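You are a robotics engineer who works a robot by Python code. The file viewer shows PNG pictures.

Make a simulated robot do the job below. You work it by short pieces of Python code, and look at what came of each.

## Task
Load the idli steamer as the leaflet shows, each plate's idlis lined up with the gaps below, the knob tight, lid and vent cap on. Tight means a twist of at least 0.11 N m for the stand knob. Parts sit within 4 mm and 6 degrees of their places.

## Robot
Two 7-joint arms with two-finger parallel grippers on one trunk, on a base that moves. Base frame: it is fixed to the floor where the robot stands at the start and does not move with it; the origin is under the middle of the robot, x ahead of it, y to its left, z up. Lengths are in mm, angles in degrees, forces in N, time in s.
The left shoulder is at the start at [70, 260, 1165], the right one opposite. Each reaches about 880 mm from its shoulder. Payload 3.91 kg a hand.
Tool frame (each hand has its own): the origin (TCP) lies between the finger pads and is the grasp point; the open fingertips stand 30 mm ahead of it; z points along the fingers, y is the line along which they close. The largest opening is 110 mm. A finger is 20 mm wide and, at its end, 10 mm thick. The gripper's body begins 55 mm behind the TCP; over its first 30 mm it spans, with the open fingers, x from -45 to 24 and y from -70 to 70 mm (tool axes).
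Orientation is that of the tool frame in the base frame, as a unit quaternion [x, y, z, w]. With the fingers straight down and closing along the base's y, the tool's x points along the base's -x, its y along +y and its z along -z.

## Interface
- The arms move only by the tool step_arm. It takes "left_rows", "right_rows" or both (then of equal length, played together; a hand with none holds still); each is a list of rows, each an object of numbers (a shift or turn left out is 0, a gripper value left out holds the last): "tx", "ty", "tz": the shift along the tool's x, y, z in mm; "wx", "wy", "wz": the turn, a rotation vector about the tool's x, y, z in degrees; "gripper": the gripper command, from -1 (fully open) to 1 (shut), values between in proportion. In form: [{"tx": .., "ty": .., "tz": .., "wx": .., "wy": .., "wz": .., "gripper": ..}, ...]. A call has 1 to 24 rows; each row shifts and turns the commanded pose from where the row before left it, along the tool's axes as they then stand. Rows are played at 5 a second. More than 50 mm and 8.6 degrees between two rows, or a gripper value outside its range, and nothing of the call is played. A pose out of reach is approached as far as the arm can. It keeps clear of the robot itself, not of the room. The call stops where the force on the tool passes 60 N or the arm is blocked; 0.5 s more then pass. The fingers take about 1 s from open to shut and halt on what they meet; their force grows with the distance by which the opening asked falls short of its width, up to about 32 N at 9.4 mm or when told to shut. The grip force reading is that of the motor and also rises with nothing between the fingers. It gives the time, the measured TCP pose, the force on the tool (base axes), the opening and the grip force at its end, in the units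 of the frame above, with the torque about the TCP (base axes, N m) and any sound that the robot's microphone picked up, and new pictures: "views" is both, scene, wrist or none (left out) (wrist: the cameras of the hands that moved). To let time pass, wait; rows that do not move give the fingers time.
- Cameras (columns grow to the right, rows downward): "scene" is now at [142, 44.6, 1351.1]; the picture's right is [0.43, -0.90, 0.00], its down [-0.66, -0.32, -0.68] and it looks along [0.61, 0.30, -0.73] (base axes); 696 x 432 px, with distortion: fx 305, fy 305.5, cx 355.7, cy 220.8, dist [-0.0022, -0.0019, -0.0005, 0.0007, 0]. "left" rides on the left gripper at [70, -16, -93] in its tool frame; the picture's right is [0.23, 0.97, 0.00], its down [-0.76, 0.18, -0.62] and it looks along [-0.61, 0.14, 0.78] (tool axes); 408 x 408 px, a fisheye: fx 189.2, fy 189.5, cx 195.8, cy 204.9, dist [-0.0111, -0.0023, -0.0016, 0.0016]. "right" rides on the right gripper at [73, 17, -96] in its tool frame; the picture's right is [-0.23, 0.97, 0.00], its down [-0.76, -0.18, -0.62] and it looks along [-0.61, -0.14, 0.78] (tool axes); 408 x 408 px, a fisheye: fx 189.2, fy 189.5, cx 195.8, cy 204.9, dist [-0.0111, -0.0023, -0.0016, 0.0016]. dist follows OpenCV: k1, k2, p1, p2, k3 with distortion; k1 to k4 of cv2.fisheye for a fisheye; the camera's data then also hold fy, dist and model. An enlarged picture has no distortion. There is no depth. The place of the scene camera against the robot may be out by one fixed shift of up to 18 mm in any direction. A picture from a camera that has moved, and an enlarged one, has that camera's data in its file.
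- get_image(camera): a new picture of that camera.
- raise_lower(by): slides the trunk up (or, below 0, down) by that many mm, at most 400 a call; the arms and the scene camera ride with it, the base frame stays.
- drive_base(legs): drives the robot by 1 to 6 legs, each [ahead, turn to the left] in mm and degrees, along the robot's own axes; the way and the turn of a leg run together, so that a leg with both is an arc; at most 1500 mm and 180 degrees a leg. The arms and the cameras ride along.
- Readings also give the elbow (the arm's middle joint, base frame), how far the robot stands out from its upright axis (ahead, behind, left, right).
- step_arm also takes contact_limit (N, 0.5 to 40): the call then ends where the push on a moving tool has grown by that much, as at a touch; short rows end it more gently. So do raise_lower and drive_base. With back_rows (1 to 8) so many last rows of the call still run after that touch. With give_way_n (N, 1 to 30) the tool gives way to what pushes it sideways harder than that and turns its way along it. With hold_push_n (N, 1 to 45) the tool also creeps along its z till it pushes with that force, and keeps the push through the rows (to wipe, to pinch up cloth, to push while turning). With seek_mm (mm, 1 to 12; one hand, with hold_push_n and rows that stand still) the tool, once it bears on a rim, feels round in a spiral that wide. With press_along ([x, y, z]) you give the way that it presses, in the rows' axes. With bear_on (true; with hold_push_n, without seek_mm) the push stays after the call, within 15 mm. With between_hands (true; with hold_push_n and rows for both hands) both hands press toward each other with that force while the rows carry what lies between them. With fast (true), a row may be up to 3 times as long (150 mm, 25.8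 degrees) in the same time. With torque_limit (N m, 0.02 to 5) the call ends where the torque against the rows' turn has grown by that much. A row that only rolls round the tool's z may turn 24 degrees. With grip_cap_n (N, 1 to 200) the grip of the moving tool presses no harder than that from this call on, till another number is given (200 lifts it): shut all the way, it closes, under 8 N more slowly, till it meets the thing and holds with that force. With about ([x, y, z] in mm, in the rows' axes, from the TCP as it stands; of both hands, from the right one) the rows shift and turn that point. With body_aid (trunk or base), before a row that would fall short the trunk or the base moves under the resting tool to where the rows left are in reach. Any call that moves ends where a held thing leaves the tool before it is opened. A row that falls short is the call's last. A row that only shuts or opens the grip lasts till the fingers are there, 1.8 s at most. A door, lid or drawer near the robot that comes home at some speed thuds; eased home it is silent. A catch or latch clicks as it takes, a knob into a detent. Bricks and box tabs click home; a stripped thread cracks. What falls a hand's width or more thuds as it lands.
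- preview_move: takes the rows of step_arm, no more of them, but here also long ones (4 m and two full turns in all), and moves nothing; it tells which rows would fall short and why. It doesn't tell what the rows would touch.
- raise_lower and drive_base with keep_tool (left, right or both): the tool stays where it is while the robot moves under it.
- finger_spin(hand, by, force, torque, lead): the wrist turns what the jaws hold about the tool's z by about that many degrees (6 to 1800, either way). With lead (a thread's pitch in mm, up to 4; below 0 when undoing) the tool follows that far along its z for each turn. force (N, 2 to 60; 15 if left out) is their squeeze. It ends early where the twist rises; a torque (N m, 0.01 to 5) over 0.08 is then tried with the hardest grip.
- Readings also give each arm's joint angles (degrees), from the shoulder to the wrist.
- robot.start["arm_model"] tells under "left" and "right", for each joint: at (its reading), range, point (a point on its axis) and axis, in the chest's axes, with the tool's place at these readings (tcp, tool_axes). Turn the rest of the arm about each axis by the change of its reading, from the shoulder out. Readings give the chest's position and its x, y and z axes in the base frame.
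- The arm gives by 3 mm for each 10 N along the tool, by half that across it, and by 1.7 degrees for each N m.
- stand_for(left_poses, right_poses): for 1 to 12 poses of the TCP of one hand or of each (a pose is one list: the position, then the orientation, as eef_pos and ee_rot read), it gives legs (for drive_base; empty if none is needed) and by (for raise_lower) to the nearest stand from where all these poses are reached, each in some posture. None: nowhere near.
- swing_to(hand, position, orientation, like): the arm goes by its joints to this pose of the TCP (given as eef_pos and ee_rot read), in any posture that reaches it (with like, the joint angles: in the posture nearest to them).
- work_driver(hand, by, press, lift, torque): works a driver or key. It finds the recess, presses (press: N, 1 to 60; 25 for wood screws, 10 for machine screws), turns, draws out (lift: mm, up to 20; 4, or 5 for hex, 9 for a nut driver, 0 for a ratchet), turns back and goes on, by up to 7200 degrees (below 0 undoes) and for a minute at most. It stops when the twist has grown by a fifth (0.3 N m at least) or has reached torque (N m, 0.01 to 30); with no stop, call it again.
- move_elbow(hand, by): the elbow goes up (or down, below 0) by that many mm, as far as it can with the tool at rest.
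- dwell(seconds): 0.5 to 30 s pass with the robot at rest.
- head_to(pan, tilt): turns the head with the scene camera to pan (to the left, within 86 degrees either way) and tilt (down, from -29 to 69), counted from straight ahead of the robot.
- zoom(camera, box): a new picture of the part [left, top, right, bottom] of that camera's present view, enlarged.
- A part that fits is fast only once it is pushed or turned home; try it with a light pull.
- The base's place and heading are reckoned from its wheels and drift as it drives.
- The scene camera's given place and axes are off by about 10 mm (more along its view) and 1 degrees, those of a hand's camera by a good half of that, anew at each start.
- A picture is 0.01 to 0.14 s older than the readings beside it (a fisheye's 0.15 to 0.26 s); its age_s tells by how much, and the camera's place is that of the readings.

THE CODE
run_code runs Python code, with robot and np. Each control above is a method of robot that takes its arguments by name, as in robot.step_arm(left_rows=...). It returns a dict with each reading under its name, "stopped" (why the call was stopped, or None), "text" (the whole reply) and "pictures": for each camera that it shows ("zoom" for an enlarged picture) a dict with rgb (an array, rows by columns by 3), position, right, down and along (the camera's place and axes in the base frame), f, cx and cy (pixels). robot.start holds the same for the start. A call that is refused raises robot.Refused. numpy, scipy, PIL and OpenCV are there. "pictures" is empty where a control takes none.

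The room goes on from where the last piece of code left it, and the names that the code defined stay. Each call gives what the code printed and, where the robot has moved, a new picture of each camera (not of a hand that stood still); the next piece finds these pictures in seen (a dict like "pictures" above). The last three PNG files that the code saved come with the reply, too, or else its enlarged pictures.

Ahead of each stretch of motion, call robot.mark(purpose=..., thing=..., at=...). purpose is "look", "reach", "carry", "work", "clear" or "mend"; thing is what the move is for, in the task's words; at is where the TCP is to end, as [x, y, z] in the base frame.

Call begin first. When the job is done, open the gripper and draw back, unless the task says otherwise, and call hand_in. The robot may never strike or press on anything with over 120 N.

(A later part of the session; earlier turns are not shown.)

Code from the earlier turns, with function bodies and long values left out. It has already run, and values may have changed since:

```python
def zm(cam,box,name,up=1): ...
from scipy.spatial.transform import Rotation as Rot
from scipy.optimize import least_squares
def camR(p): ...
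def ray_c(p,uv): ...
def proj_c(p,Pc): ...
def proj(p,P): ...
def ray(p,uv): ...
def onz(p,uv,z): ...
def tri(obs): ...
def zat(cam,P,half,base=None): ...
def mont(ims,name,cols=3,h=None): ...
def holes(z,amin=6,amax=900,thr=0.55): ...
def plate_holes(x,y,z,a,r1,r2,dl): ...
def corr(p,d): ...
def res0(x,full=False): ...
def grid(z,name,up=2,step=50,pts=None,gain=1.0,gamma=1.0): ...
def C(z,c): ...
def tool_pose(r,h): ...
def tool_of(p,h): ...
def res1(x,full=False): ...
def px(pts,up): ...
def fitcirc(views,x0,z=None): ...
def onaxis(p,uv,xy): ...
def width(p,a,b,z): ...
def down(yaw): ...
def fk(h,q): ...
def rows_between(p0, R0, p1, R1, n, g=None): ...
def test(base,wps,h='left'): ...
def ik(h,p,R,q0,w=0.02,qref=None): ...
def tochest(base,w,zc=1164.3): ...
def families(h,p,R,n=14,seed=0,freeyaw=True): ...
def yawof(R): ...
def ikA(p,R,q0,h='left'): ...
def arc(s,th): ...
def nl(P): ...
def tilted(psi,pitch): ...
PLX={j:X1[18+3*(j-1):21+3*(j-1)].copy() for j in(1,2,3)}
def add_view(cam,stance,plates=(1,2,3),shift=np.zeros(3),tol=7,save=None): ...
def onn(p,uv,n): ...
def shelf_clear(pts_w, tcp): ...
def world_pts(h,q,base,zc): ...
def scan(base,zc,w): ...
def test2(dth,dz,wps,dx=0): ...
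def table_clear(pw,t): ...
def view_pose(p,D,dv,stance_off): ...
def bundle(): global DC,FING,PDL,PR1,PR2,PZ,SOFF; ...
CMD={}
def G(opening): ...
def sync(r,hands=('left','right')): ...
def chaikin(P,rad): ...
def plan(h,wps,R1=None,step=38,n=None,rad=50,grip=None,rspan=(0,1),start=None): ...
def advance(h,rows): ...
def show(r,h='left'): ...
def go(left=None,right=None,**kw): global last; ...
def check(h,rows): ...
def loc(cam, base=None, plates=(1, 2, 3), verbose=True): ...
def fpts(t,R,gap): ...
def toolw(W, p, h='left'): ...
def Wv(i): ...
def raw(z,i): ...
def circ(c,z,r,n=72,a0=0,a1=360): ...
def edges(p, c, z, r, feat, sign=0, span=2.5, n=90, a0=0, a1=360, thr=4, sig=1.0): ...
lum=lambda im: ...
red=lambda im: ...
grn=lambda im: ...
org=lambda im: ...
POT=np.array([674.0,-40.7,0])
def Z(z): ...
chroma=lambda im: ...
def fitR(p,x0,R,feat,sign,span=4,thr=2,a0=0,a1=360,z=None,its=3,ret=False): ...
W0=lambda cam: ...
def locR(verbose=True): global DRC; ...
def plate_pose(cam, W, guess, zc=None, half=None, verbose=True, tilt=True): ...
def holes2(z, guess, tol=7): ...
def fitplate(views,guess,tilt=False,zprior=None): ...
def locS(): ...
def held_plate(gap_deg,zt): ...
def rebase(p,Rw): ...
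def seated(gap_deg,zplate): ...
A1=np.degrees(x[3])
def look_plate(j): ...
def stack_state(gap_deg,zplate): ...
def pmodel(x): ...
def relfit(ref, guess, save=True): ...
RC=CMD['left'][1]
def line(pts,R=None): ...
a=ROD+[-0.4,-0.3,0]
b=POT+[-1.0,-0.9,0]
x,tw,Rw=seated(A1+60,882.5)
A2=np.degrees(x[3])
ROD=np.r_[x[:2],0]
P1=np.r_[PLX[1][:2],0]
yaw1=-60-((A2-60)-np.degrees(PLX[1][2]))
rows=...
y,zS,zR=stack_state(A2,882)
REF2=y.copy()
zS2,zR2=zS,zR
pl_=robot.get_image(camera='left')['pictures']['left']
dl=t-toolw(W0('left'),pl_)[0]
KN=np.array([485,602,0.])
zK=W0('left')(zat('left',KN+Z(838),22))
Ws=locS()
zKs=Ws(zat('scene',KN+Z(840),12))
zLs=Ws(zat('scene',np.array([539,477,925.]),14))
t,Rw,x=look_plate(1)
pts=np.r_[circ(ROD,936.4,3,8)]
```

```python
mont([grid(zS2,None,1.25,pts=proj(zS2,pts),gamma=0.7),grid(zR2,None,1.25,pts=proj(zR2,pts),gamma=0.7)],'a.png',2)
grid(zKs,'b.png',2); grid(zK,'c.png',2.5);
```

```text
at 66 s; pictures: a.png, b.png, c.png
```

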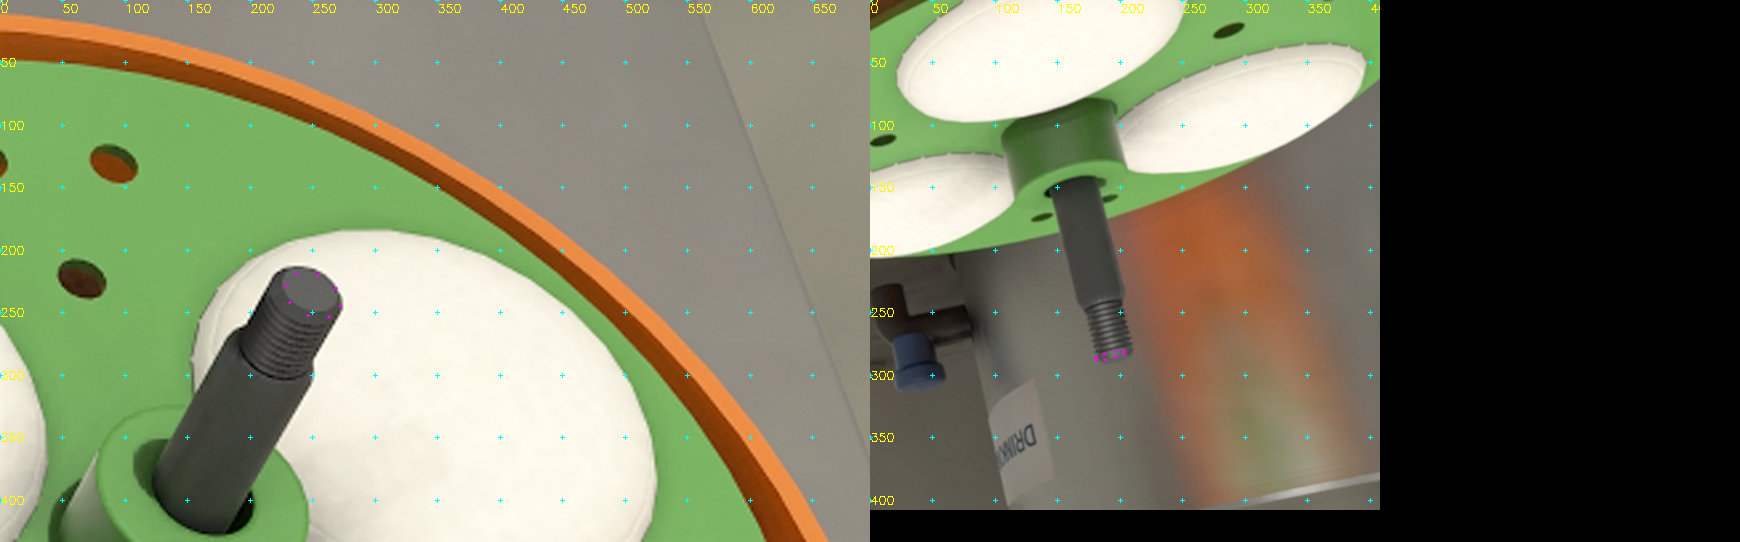

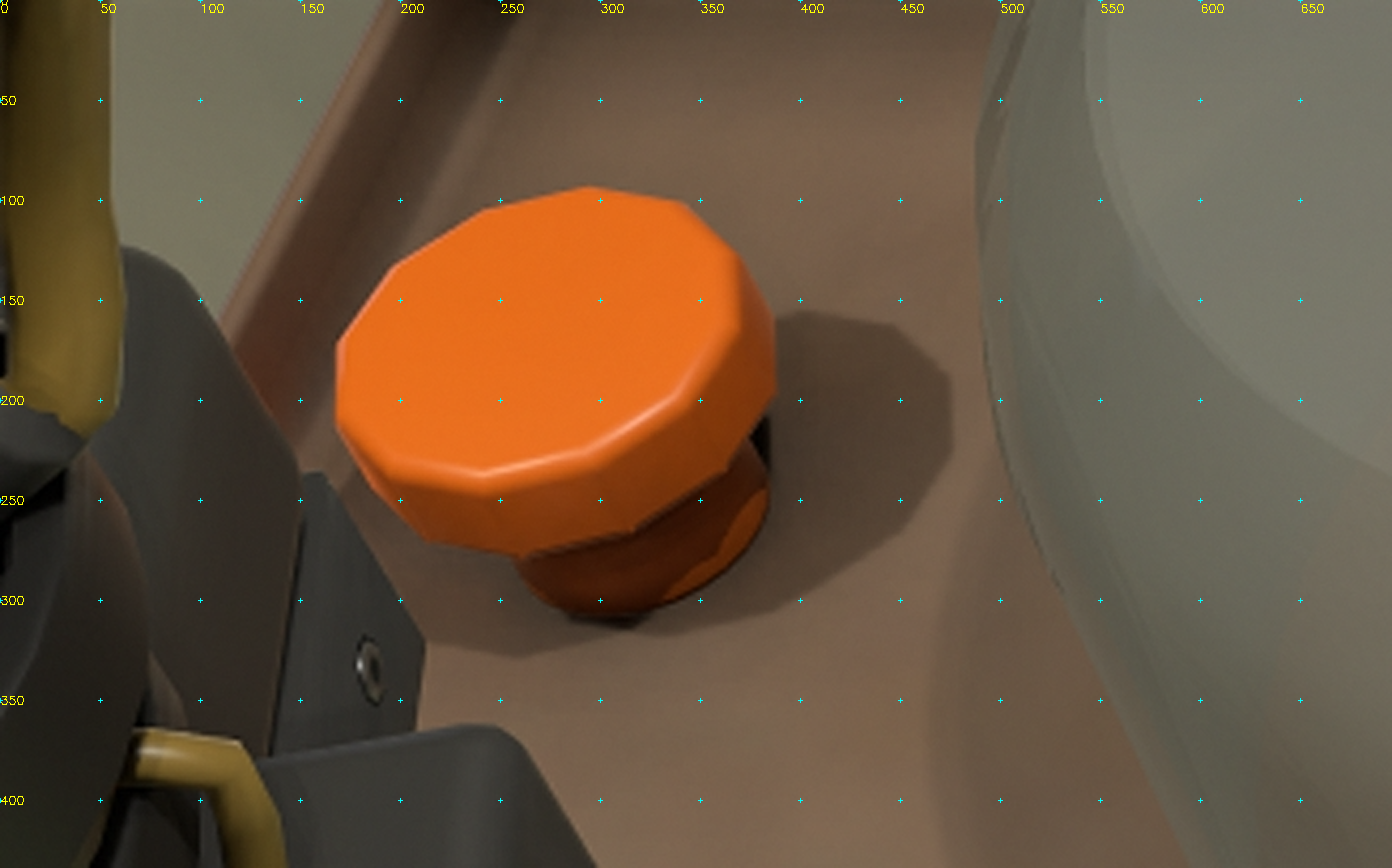

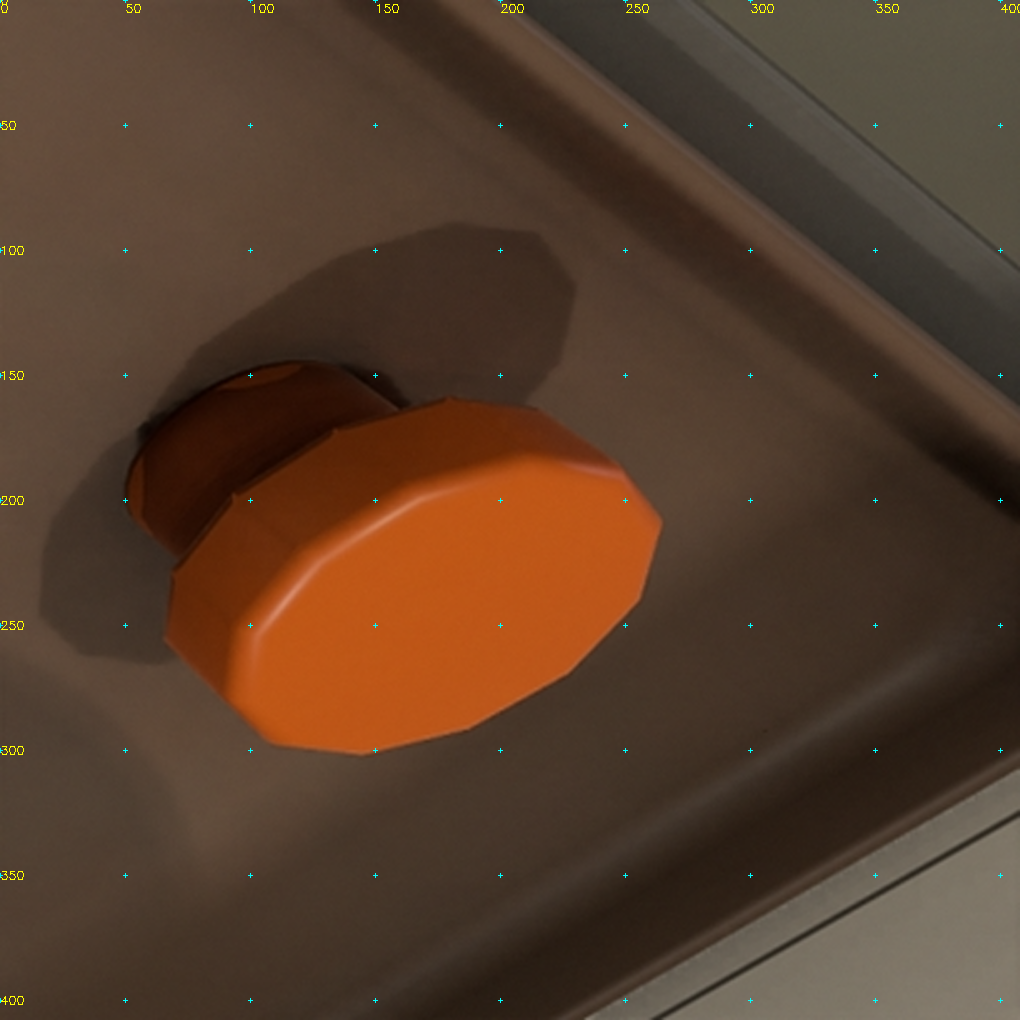

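```python
X,e=tri([(zS2,px((310,291),1.25)),(zR2,px((244,355),1.25))]); print(X,e); ROD=np.r_[X[:2],0]
rebase([P1[0],P1[1],t[2]],Rw)
robot.mark(purpose='carry',thing='third plate',at=list(ROD+Z(949)))
yawp=A2-60-24.58
rows=plan('left',[P1+[-2,0,915],[378,405,935],[440,290,965],[570,110,1012],ROD+Z(1014),ROD+Z(997)],down(yawp),rad=45,step=36,rspan=(0.15,0.85)); print(len(rows)); check('left',rows)
p,R=CMD['left']; dd=[]
for w in rows:
    p=p+R.apply([w['tx'],w['ty'],w['tz']]); R=R*Rot.from_rotvec([w['wx'],w['wy'],w['wz']],degrees=True); dd.append(round(np.linalg.norm(p[:2]-[539.5,477])))
print(dd); assert min(dd)>165
r=go(rows)
y,WW=relfit(REF2,[ROD[0],ROD[1],959,np.radians(A2-60)],save=False)
```

```text
[673.61 -40.74 936.71] [0.2624257079997351, 0.2624257079998852]
21
[171, 171, 169, 171, 175, 181, 192, 208, 226, 247, 270, 296, 323, 352, 383, 414, 446, 479, 512, 533, 535]
t 71.5 left [672.0, -41.2, 996.0] cmd [673.6  -40.74 997.  ] yaw -59.8 z [0.0, 0.004, -1.0] F [0.1, 1.0, -1.8] T [0.01, 0.01, 0.02] gap 22.7 gf 31.9 
   q [102.9, -14.8, -121.3, 57.8, -66.4, 28.5, 105.7] elbow [515.7, 134.6, 1319.8] chest z 1258.1 ["left joints allow a turn about the tool's z of: [300.0, -80.0]"]
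  scene rim [674.01 -40.8  872.6   87.17   0.06  42.  ]
   scene 4 shift [-0.5   0.05  0.56]
   right 7 shift [-0.48 -0.56 -0.13]
  plate [672.29 -40.55 959.27 -35.79  -0.59   0.42] res 0.097 [4, 3]
at 72 s; pictures: scene, left, 349_zoom.png, 351_zoom.png, 353_zoom.png
```

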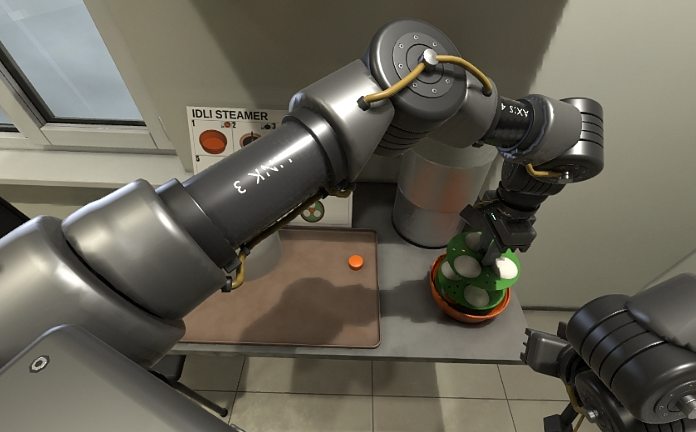

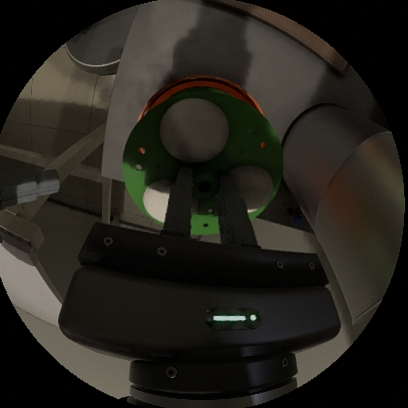

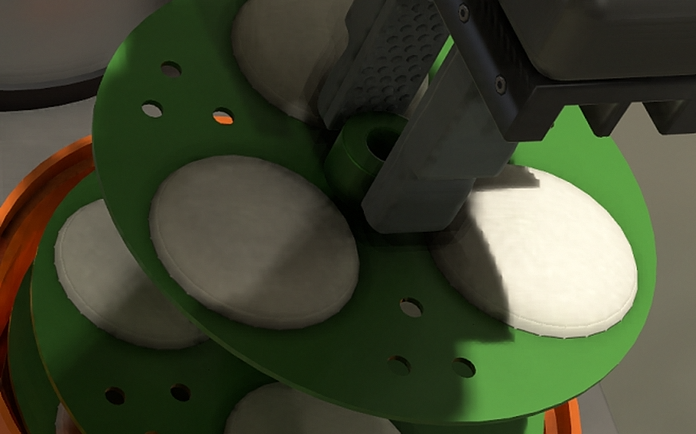

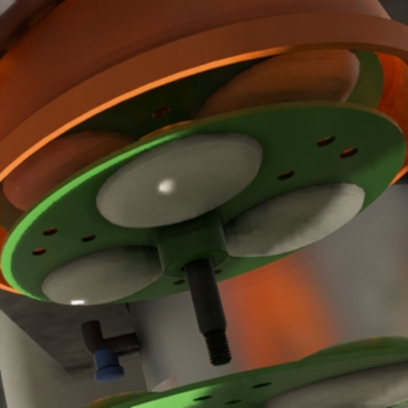

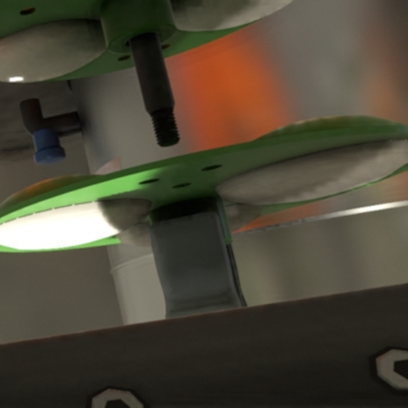

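```python
RC=CMD['left'][1]; CMD['left'][0]=np.array([y[0],y[1],y[2]])
robot.mark(purpose='carry',thing='third plate',at=list(ROD+Z(949)))
a=ROD+[-0.3,-0.2,0]
rows=line([a+Z(955),a+Z(944),a+Z(930),a+Z(917),a+Z(913),a+Z(910.5),a+Z(908),a+Z(905.5)])
r=go(rows,contact_limit=4.5)
x,tw,Rw=seated(A2-60,910.3)
```

```text
t 74.8 left [674.8, -40.7, 947.1] cmd [674.8 -40.7 947.1] yaw -59.8 z [0.0, 0.004, -1.0] F [0.1, 0.3, 0.4] T [-0.08, -0.03, -0.01] gap 22.7 gf 31.7 
   q [97.9, -16.0, -125.0, 55.2, -62.3, 26.7, 105.9] elbow [515.1, 128.2, 1288.2] chest z 1259.0 ["left joints allow a turn about the tool's z of: [300.0, -80.0]", "stopped in row 8 (left hand): the force on the tool changed by as much as was asked; the commanded pose now lies on the row's line, as far along as the tool got"]
  rim left [673.07 -42.86 870.74  87.2    0.06  41.  ]
  tool [674.45 -40.55 947.67] -59.82948514253497 [-0.0008, 0.0009, -1.0]
  plate [674.36 -40.59 909.45 -35.37   0.1   -0.06] res 0.053 [8]
  in tool [-0.03 -0.08 38.22]
  scene rim [674.08 -40.76 872.6   87.18   0.05  44.  ]
  plate [674.45 -40.75 909.37 -35.35   0.13   0.06] res 0.092 [8, 6]
at 75 s; pictures: scene, left, a.png
```

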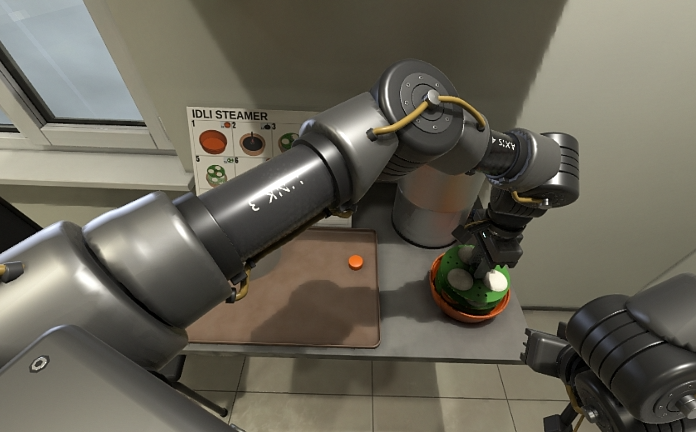

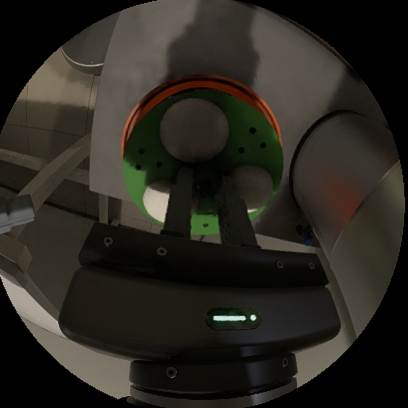

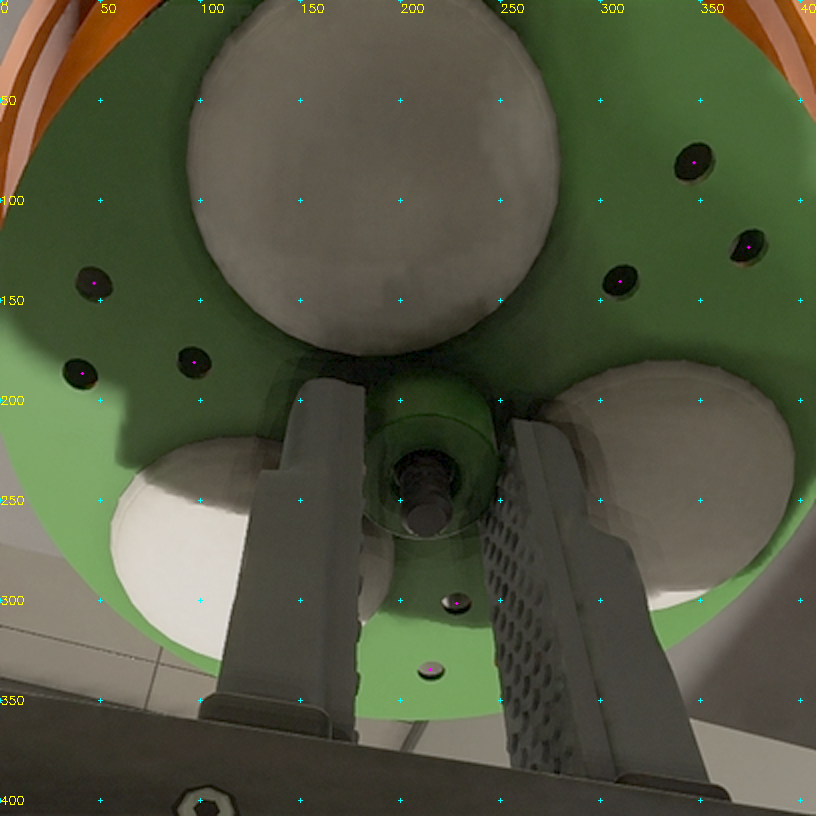

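```python
A3=np.degrees(x[3]); CMD['left']=[tw.copy(),RC]
vS=px([(337,345),(393,267),(484,211),(588,187),(683,202),(737,255)],2); vL=px([(662,523),(640,599),(568,673),(469,728),(364,754),(274,743)],2.5)
kc,e=fitcirc([(zKs,vS),(zK,vL)],[485,602,16,848]); print(kc,e)
for p_,v_ in((zKs,vS),(zK,vL)):
    d=onz(p_,v_,kc[3])[:,:2]-kc[:2]; print(np.degrees(np.arctan2(d[:,1],d[:,0]))%30)
hb=fitcirc([(zK,px([(167,638),(175,572),(234,494),(334,431),(450,398),(539,408)],2.5))],[485,602,16],839)[0]; print('head bottom@839',hb,fitcirc([(zK,px([(167,638),(175,572),(234,494),(334,431),(450,398),(539,408)],2.5))],[485,602,16],837)[0])
```

```text
[485.97 602.15  15.3  848.01] 0.35452725511790395
[ 3.52  1.79  0.7  29.34 27.08 25.95]
[ 1.57  0.91  1.32  2.09  1.54 28.13]
head bottom@839 [485.55 602.5   15.79] [488.02 603.42  15.99]
at 75 s; pictures: none, as the robot has not moved
```

```python
KN=np.array([485.7,602.2,0]); ROD=np.r_[x[:2],0]
robot.mark(purpose='clear',thing='third plate',at=list(ROD+Z(995)))
r=go([dict(gripper=G(29.5))])
robot.mark(purpose='reach',thing='knob',at=list(KN+Z(868)))
rows=plan('left',[np.r_[tw[:2],1000],[530,330,995],KN+Z(992),KN+Z(888)],down(-74.5),rad=45,step=46,rspan=(0.12,0.85)); print(len(rows))
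for w in rows[3:]: w['gripper']=G(44)
check('left',rows)
r=go(rows)
pl_=robot.get_image(camera='left')['pictures']['left']; tw,Rw=toolw(W0('left'),pl_); print(tw,yawof(Rw),Rw[:,2].round(4).tolist())
zK=W0('left')(zat('left',KN+Z(845),36,pl_))
def kpts(c,z,a=0.5,R=15.8): return circ(c,z,R,12,a,a+360)
grid(zK,'a.png',3,pts=proj(zK,np.r_[kpts(KN,848),kpts(KN,839)]),gamma=0.7)
y,zS,zR=stack_state(A3,909.8); REF3=y.copy()
pts=np.r_[circ(ROD,936.4,3,8)]
mont([grid(zS,None,1.25,pts=proj(zS,pts),gamma=0.7),grid(zR,None,1.25,pts=proj(zR,pts),gamma=0.7)],'c.png',2)
```

```text
t 75.3 left [672.8, -42.0, 946.9] cmd [674.45 -40.55 947.67] yaw -59.8 z [0.0, 0.004, -1.0] F [-0.4, 1.0, 0.2] T [0.01, -0.03, -0.01] gap 29.6 gf 0.1 
   q [97.9, -15.7, -124.7, 55.8, -62.4, 26.3, 106.2] elbow [516.3, 131.9, 1292.0] chest z 1259.0 ["left joints allow a turn about the tool's z of: [300.0, -80.0]"]
20
t 79.7 left [488.9, 601.3, 884.8] cmd [485.7 602.2 888. ] yaw -74.5 z [-0.001, 0.006, -1.0] F [0.1, -0.1, -0.1] T [0.0, -0.03, 0.0] gap 43.5 gf 0.0 
   q [102.9, 75.8, -129.5, 92.2, -63.1, 1.8, 31.6] elbow [281.7, 621.8, 1258.6] chest z 1250.2 ["left joints allow a turn about the tool's z of: [200.0, -140.0]"]
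[488.28 601.78 886.17] -74.42707296003204 [-0.0021, 0.0057, -1.0]
  scene rim [674.06 -40.79 872.6   87.19   0.06  61.  ]
right shift [0.58 1.67 0.25] 0.14640431383176422 77
  plate [673.1  -40.51 910.58 -35.09  -0.14   0.12] res 0.067 [9, 9]
at 80 s; pictures: scene, left, a.png, c.png
```

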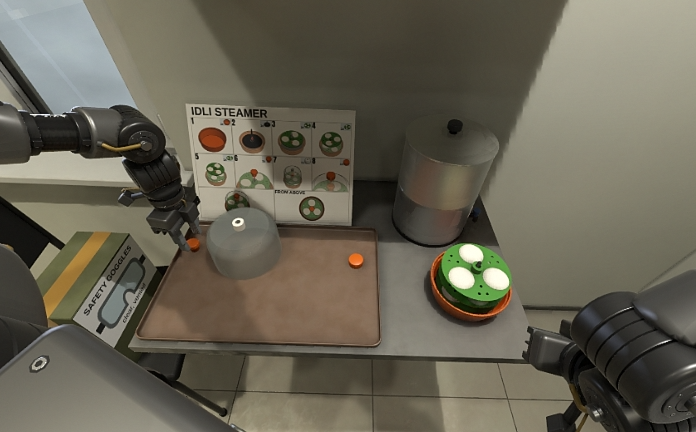

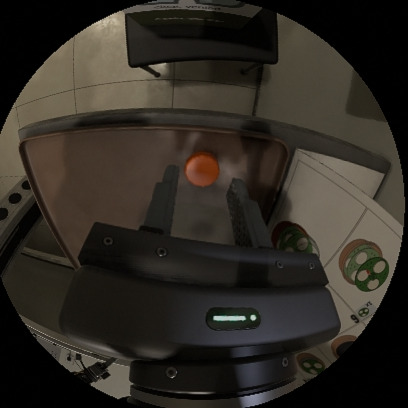

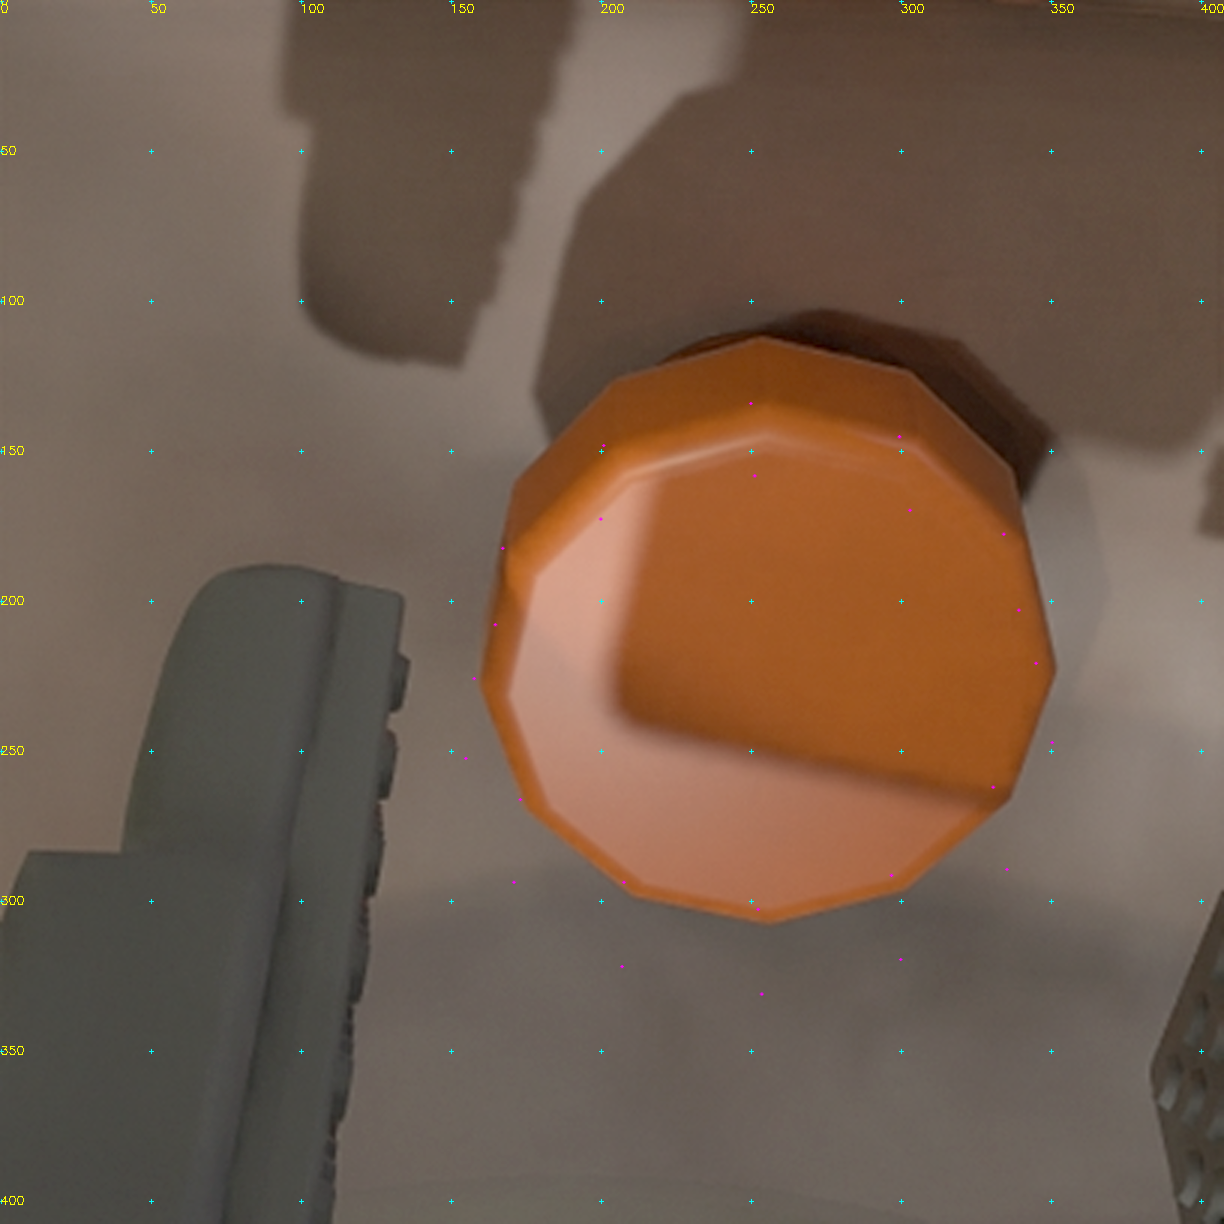

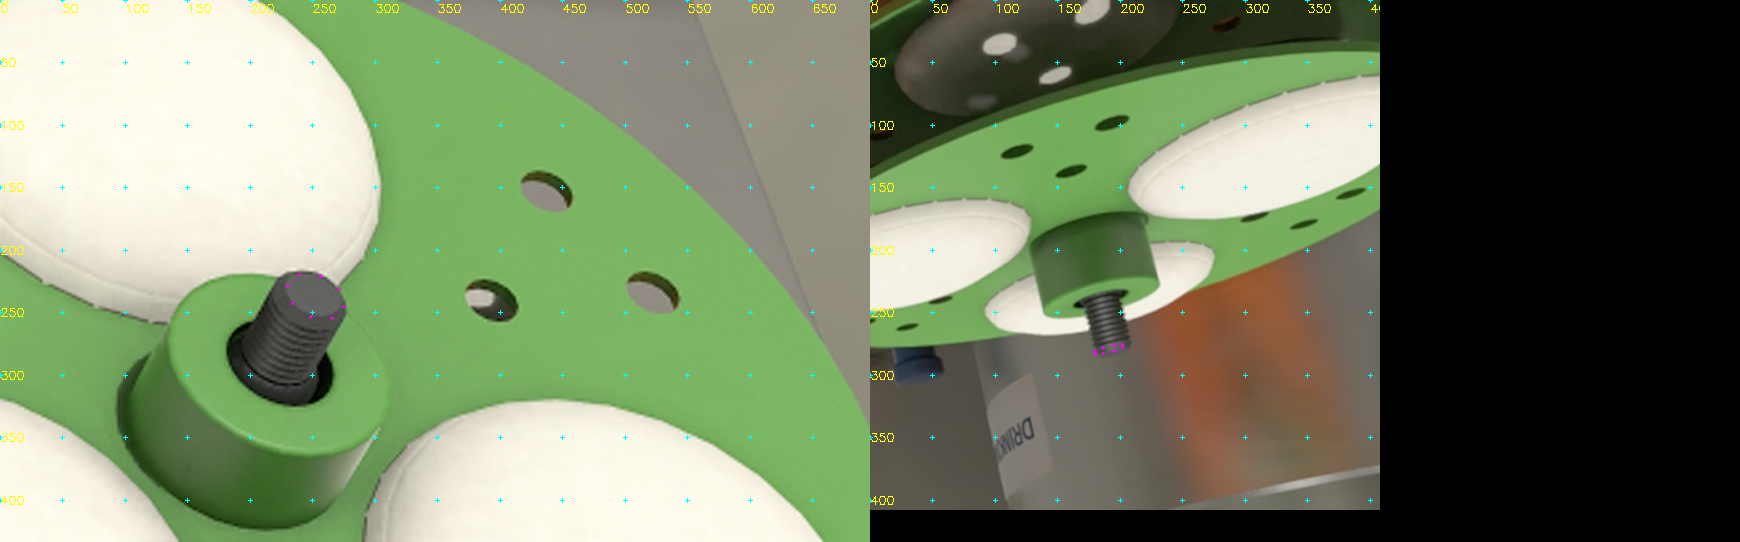

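```python
X,e=tri([(zS,px((314,294),1.25)),(zR,px((243,349),1.25))]); print('rod',X,e); ROD=np.r_[X[:2],0]
def fitknob(z,top,bot,x0):
    def f(x):
        r=[]
        for pts,zz in((top,x[2]),(bot,x[2]-x[4])):
            if len(pts)==0: continue
            P=onz(z,pts,zz)[:,:2]; V=circ(x[:2],0,16.0,12,x[3],x[3]+360)[:,:2]
            k=np.linalg.norm(P[:,None]-V[None],axis=2).argmin(1); r.append((P-V[k]).ravel())
        return np.r_[np.concatenate(r),(x[4]-9)*0.1]
    s=least_squares(f,x0); print('knob',s.x,np.abs(s.fun).max()); return s.x
k=fitknob(zK,px([(1056,670),(1010,800),(905,889),(769,925),(635,897),(527,810),(481,688)],3),px([(512,489),(612,380),(760,337),(910,370),(1013,468)],3),[486,606,848,0.5,9])
print('in tool',Rw.T@(k[:3]-tw))
```

```text
rod [673.92 -40.27 936.9 ] [0.28401609389595817, 0.28401609389593263]
knob [485.72 603.47 842.08   0.6    8.58] 0.28276735373776773
in tool [ 2.05 -1.98 44.1 ]
at 80 s; pictures: none, as the robot has not moved
```

```python
Ws=locS(); zq=Ws(zat('scene',KN+Z(855),17))
grid(zq,'a.png',2,pts=proj(zq,np.r_[kpts(KN,848,R=15.5),fpts(tw,Rw,43.5)]),gamma=0.7)
zq2=W0('left')(robot.zoom(camera='left',box=[150,110,320,210])['pictures']['zoom'])
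s0=Ws(zat('scene',np.array([490,650,830.]),22))
grid(zq2,'b.png',2.5,gamma=0.6); grid(s0,'c.png',2,gamma=0.6);
```

```text
scene rim [674.05 -40.79 872.6   87.18   0.06  61.  ]
at 80 s; pictures: a.png, b.png, c.png
```

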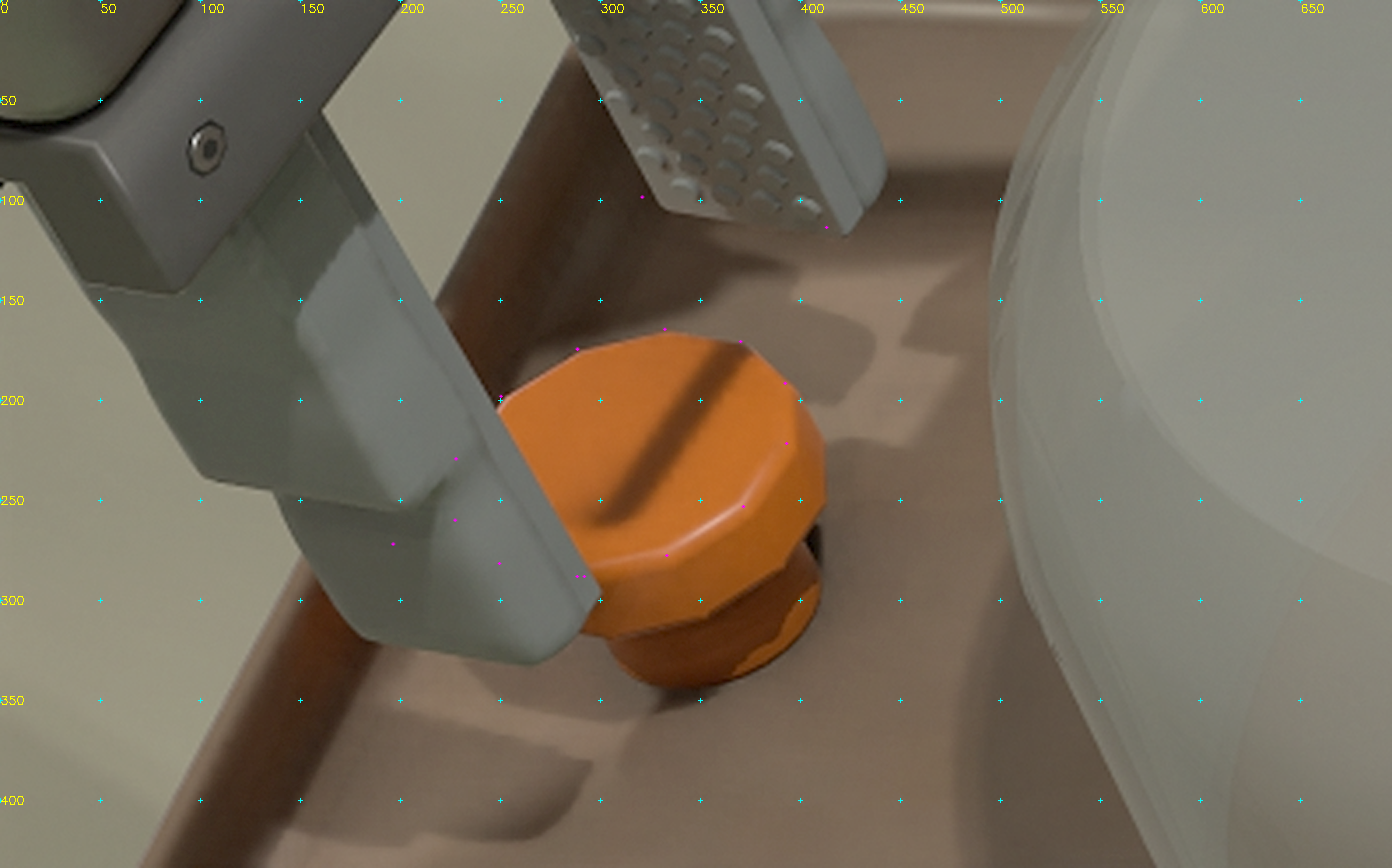

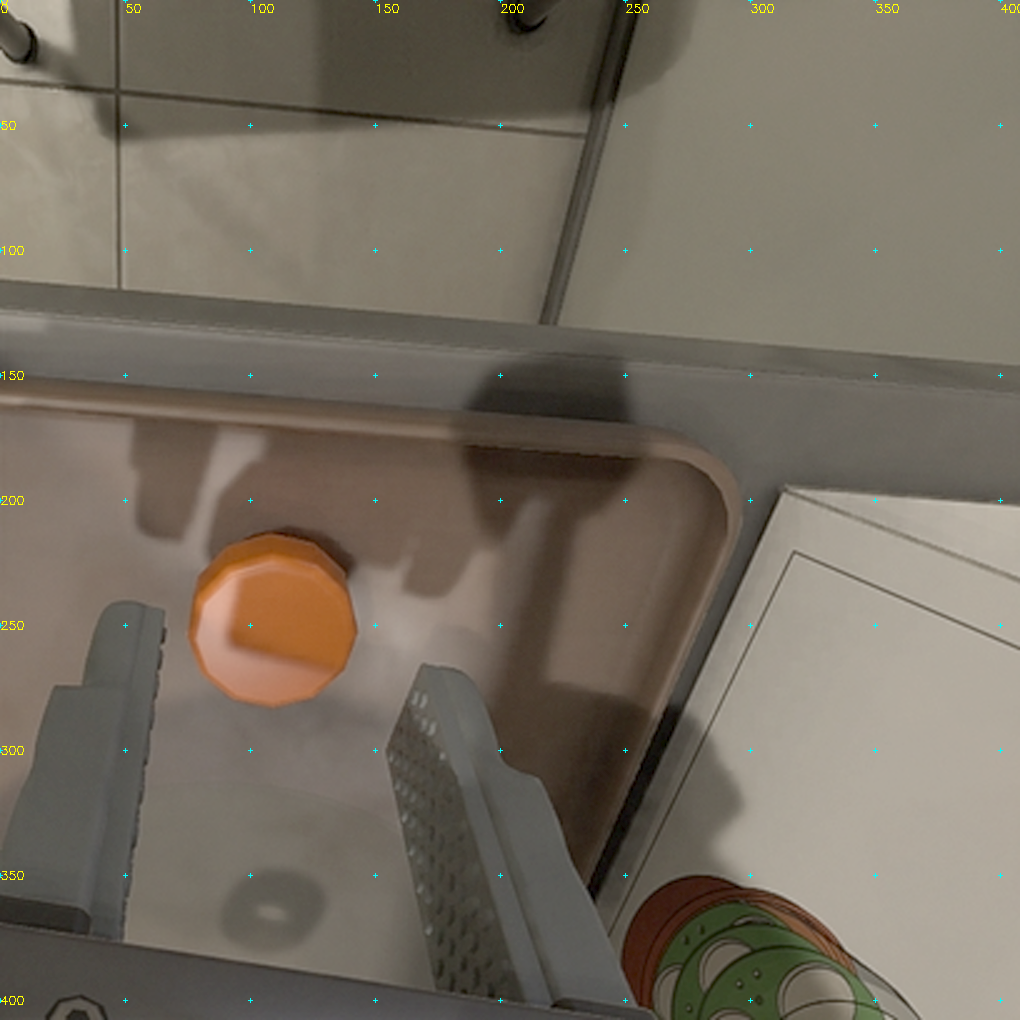

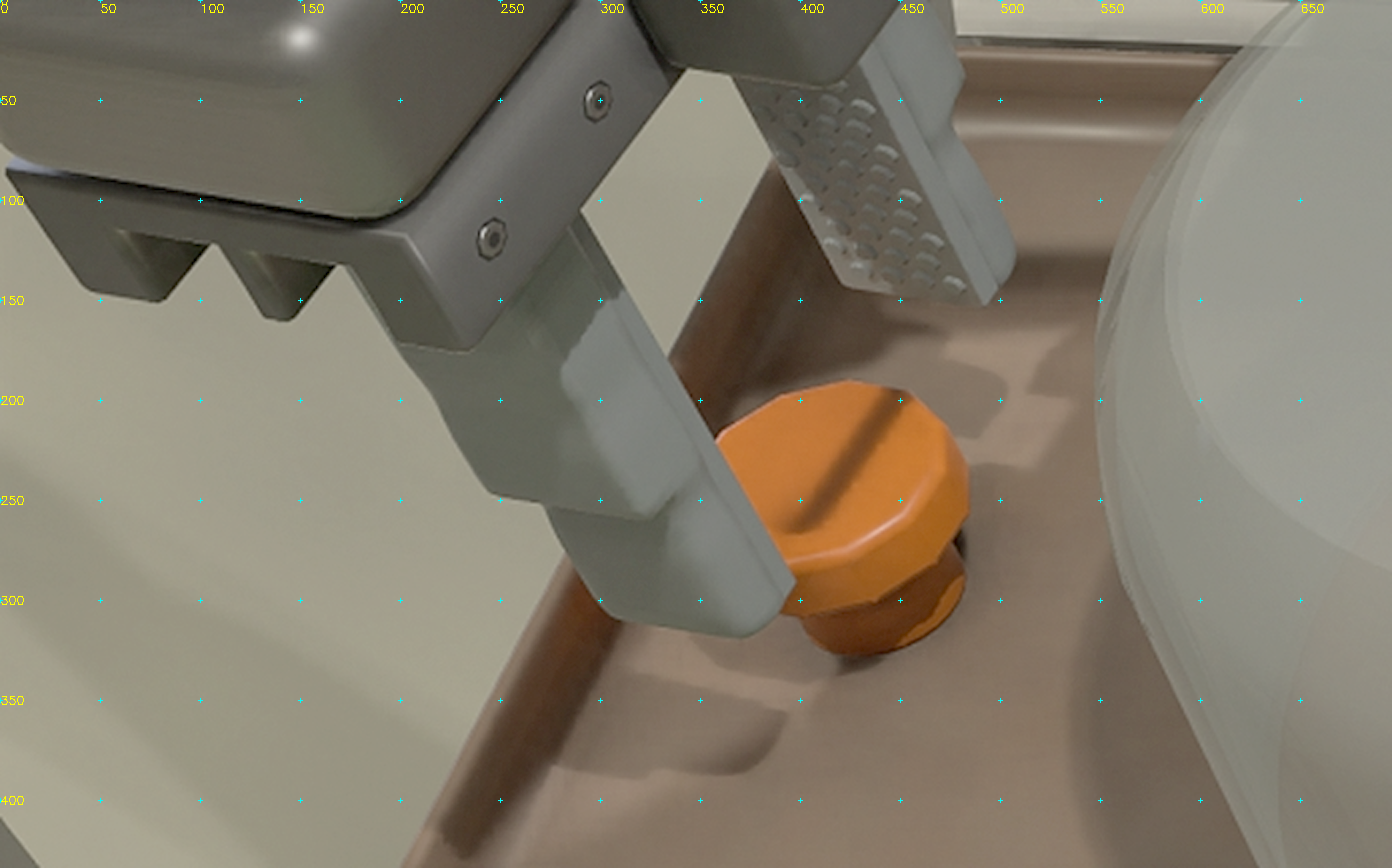

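```python
topL=px([(1056,670),(1010,800),(905,889),(769,925),(635,897),(527,810),(481,688)],3)
topS=px([(506,400),(582,352),(669,332),(745,344)],2)
fS=[((1,1),(665,209)),((-1,1),(847,235)),((-1,-1),(601,593))]
def f(v):
    d=v[:3]; c=v[3:6]; Rk=v[6]; z=dict(zK); z['position']=zK['position']+d; r=[]
    for p_,pts in((z,topL),(zq,topS)):
        P=onz(p_,pts,c[2])[:,:2]; V=circ(c[:2],0,Rk,12,0.6,360.6)[:,:2]; kk=np.linalg.norm(P[:,None]-V[None],axis=2).argmin(1); r.append((P-V[kk]).ravel()/0.2)
    for (sx,sy),uv in fS:
        P=tw+d+Rw@[sx*FING[0],sy*(43.5/2+FING[1]),FING[2]]; r.append(np.cross(P-zq['position'],ray(zq,px(uv,2))[0])/0.3)
    return np.r_[np.concatenate(r),d/1.5,(c[2]-848)/1.0]
s=least_squares(f,[0,0,0,485.7,602.2,848,15.5]); print(s.x,np.abs(s.fun).max()); t=tw+s.x[:3]; kk=s.x[3:6]
print('in tool',Rw.T@(kk-t))
rebase(t,Rw); KN=np.r_[kk[:2],0]; zg=kk[2]+0.5-11.5+30.2
robot.mark(purpose='reach',thing='knob',at=list(KN+Z(zg)))
r=go(plan('left',[KN+Z(zg+10),KN+Z(zg)],down(-74.4),n=4,rad=4,grip=G(41))+[dict(tz=0),dict(gripper=1.0)])
pl_=robot.get_image(camera='left')['pictures']['left']; tw,Rw=toolw(W0('left'),pl_); print(tw,yawof(Rw),Rw[:,2].round(4).tolist())
zK=W0('left')(zat('left',tw-Z(20),36,pl_))
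grid(zK,'a.png',3,pts=proj(zK,kpts(tw,tw[2]-19.2,R=s.x[6])),gamma=0.7);
```

```text
[  0.49  -2.02  -1.13 486.14 601.27 849.8   13.04] 19.8401870340075
in tool [ 1.95 -2.11 35.24]
t 81.4 left [485.3, 603.0, 871.3] cmd [486.14 601.27 869.  ] yaw -74.6 z [0.002, -0.001, -1.0] F [-0.1, -0.9, 0.9] T [0.0, -0.01, 0.0] gap 30.1 gf 31.8 
   q [99.6, 76.6, -126.5, 91.6, -62.7, 1.6, 30.4] elbow [276.7, 620.2, 1245.0] chest z 1242.6 ["left joints allow a turn about the tool's z of: [200.0, -140.0]"]
[484.38 601.15 870.8 ] -74.49189873133021 [0.0009, -0.0027, -1.0]
at 81 s; pictures: scene, left, a.png
```

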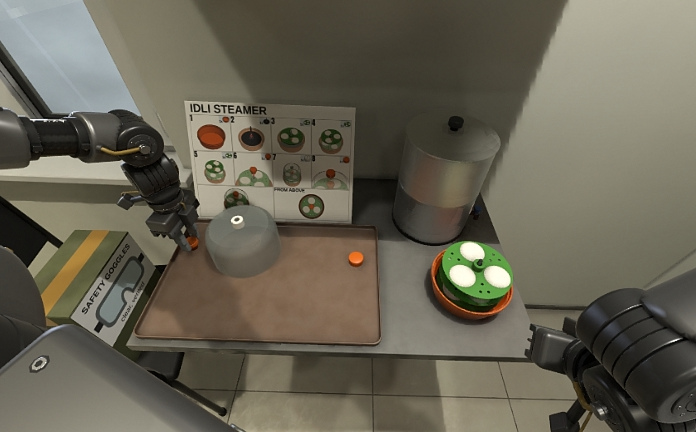

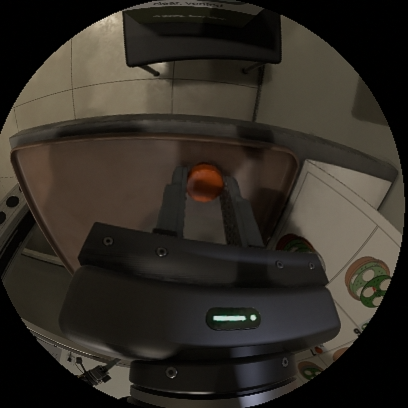

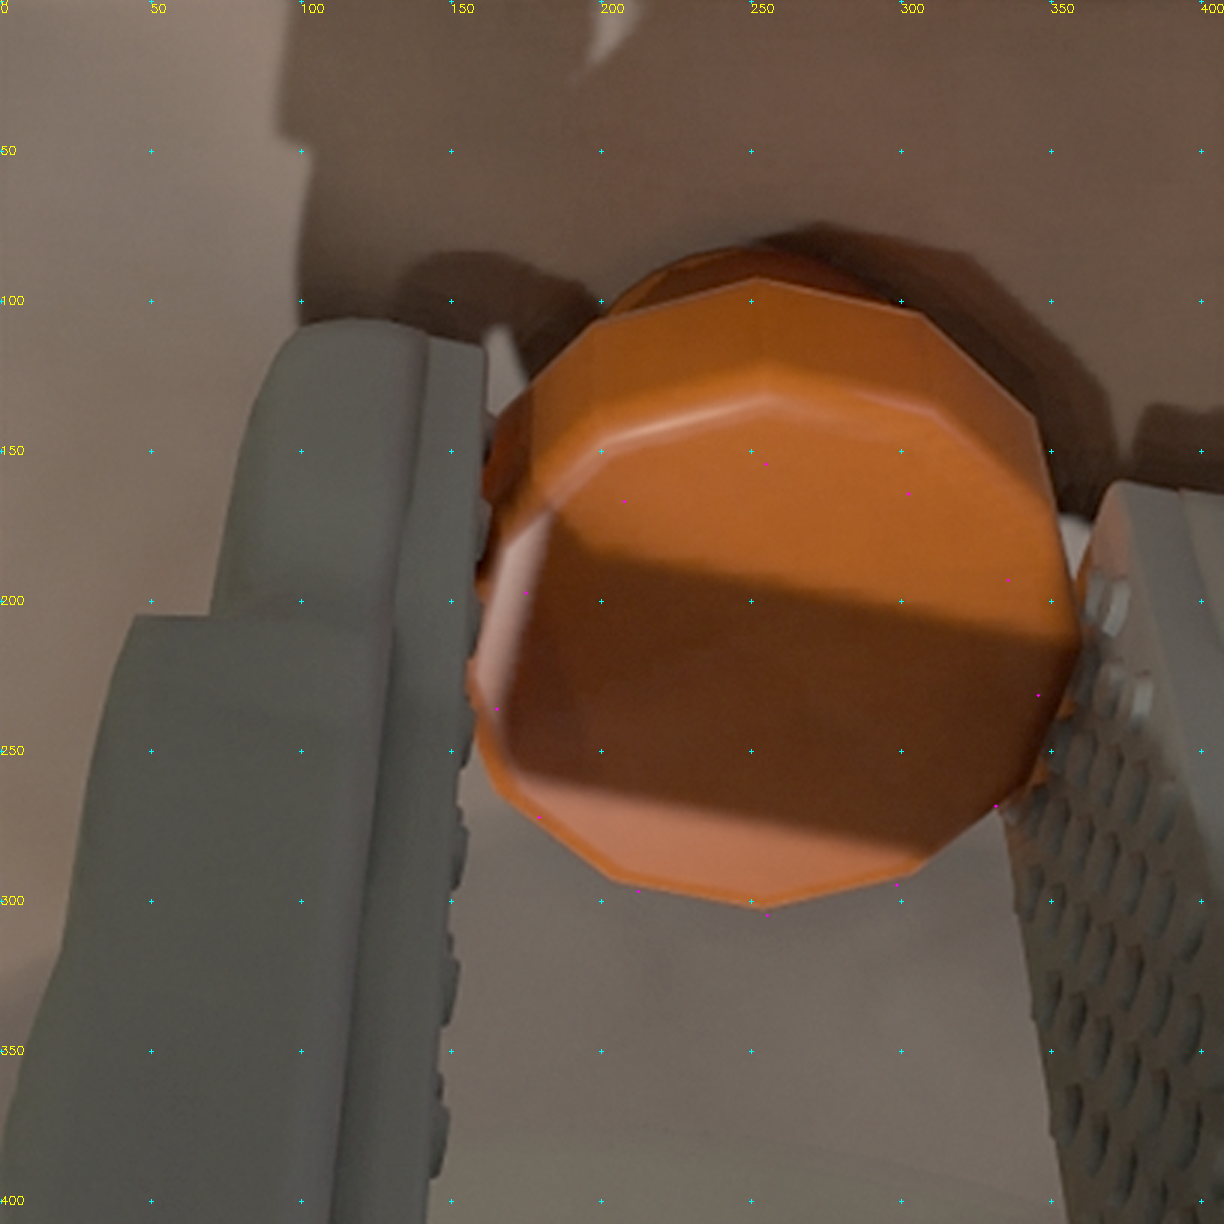

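```python
def fitknob2(z,top,bot,x0,Rt=15.6,Rb=15.9):
    def f(x):
        r=[]
        for pts,zz,Rk in((top,x[2],Rt),(bot,x[2]-x[4],Rb)):
            P=onz(z,pts,zz)[:,:2]; V=circ(x[:2],0,Rk,12,x[3],x[3]+360)[:,:2]
            k=np.linalg.norm(P[:,None]-V[None],axis=2).argmin(1); r.append((P-V[k]).ravel())
        return np.r_[np.concatenate(r),(x[4]-9)*0.05]
    s=least_squares(f,x0); print('knob',s.x,np.abs(s.fun).max().round(2),'in tool',Rw.T@(s.x[:3]-tw)); return s.x
top=px([(1030,783),(915,872),(765,909),(613,882),(497,792)],3); bot=px([(597,322),(760,278),(921,313),(1033,417)],3)
for Rt,Rb in((15.6,15.9),(15.3,15.6),(16,16)): k=fitknob2(zK,top,bot,[tw[0],tw[1]+1,tw[2]-22,0.5,9],Rt,Rb)
Ws=locS(); zq=Ws(zat('scene',KN+Z(845),15))
grid(zq,'a.png',2,pts=proj(zq,np.r_[kpts(KN,848,R=15.5),fpts(tw,Rw,30.1)]),gamma=0.7);
```

```text
knob [484.54 600.96 847.48   0.22   9.27] 0.14 in tool [-0.16  0.1  23.33]
knob [483.66 602.29 849.91   0.22   9.09] 0.14 in tool [ 1.35 -0.39 20.89]
knob [485.28 599.87 845.31   0.17   9.46] 0.14 in tool [-1.4   0.52 25.49]
  scene rim [674.14 -40.84 872.6   87.18   0.03  60.  ]
at 81 s; pictures: a.png
```

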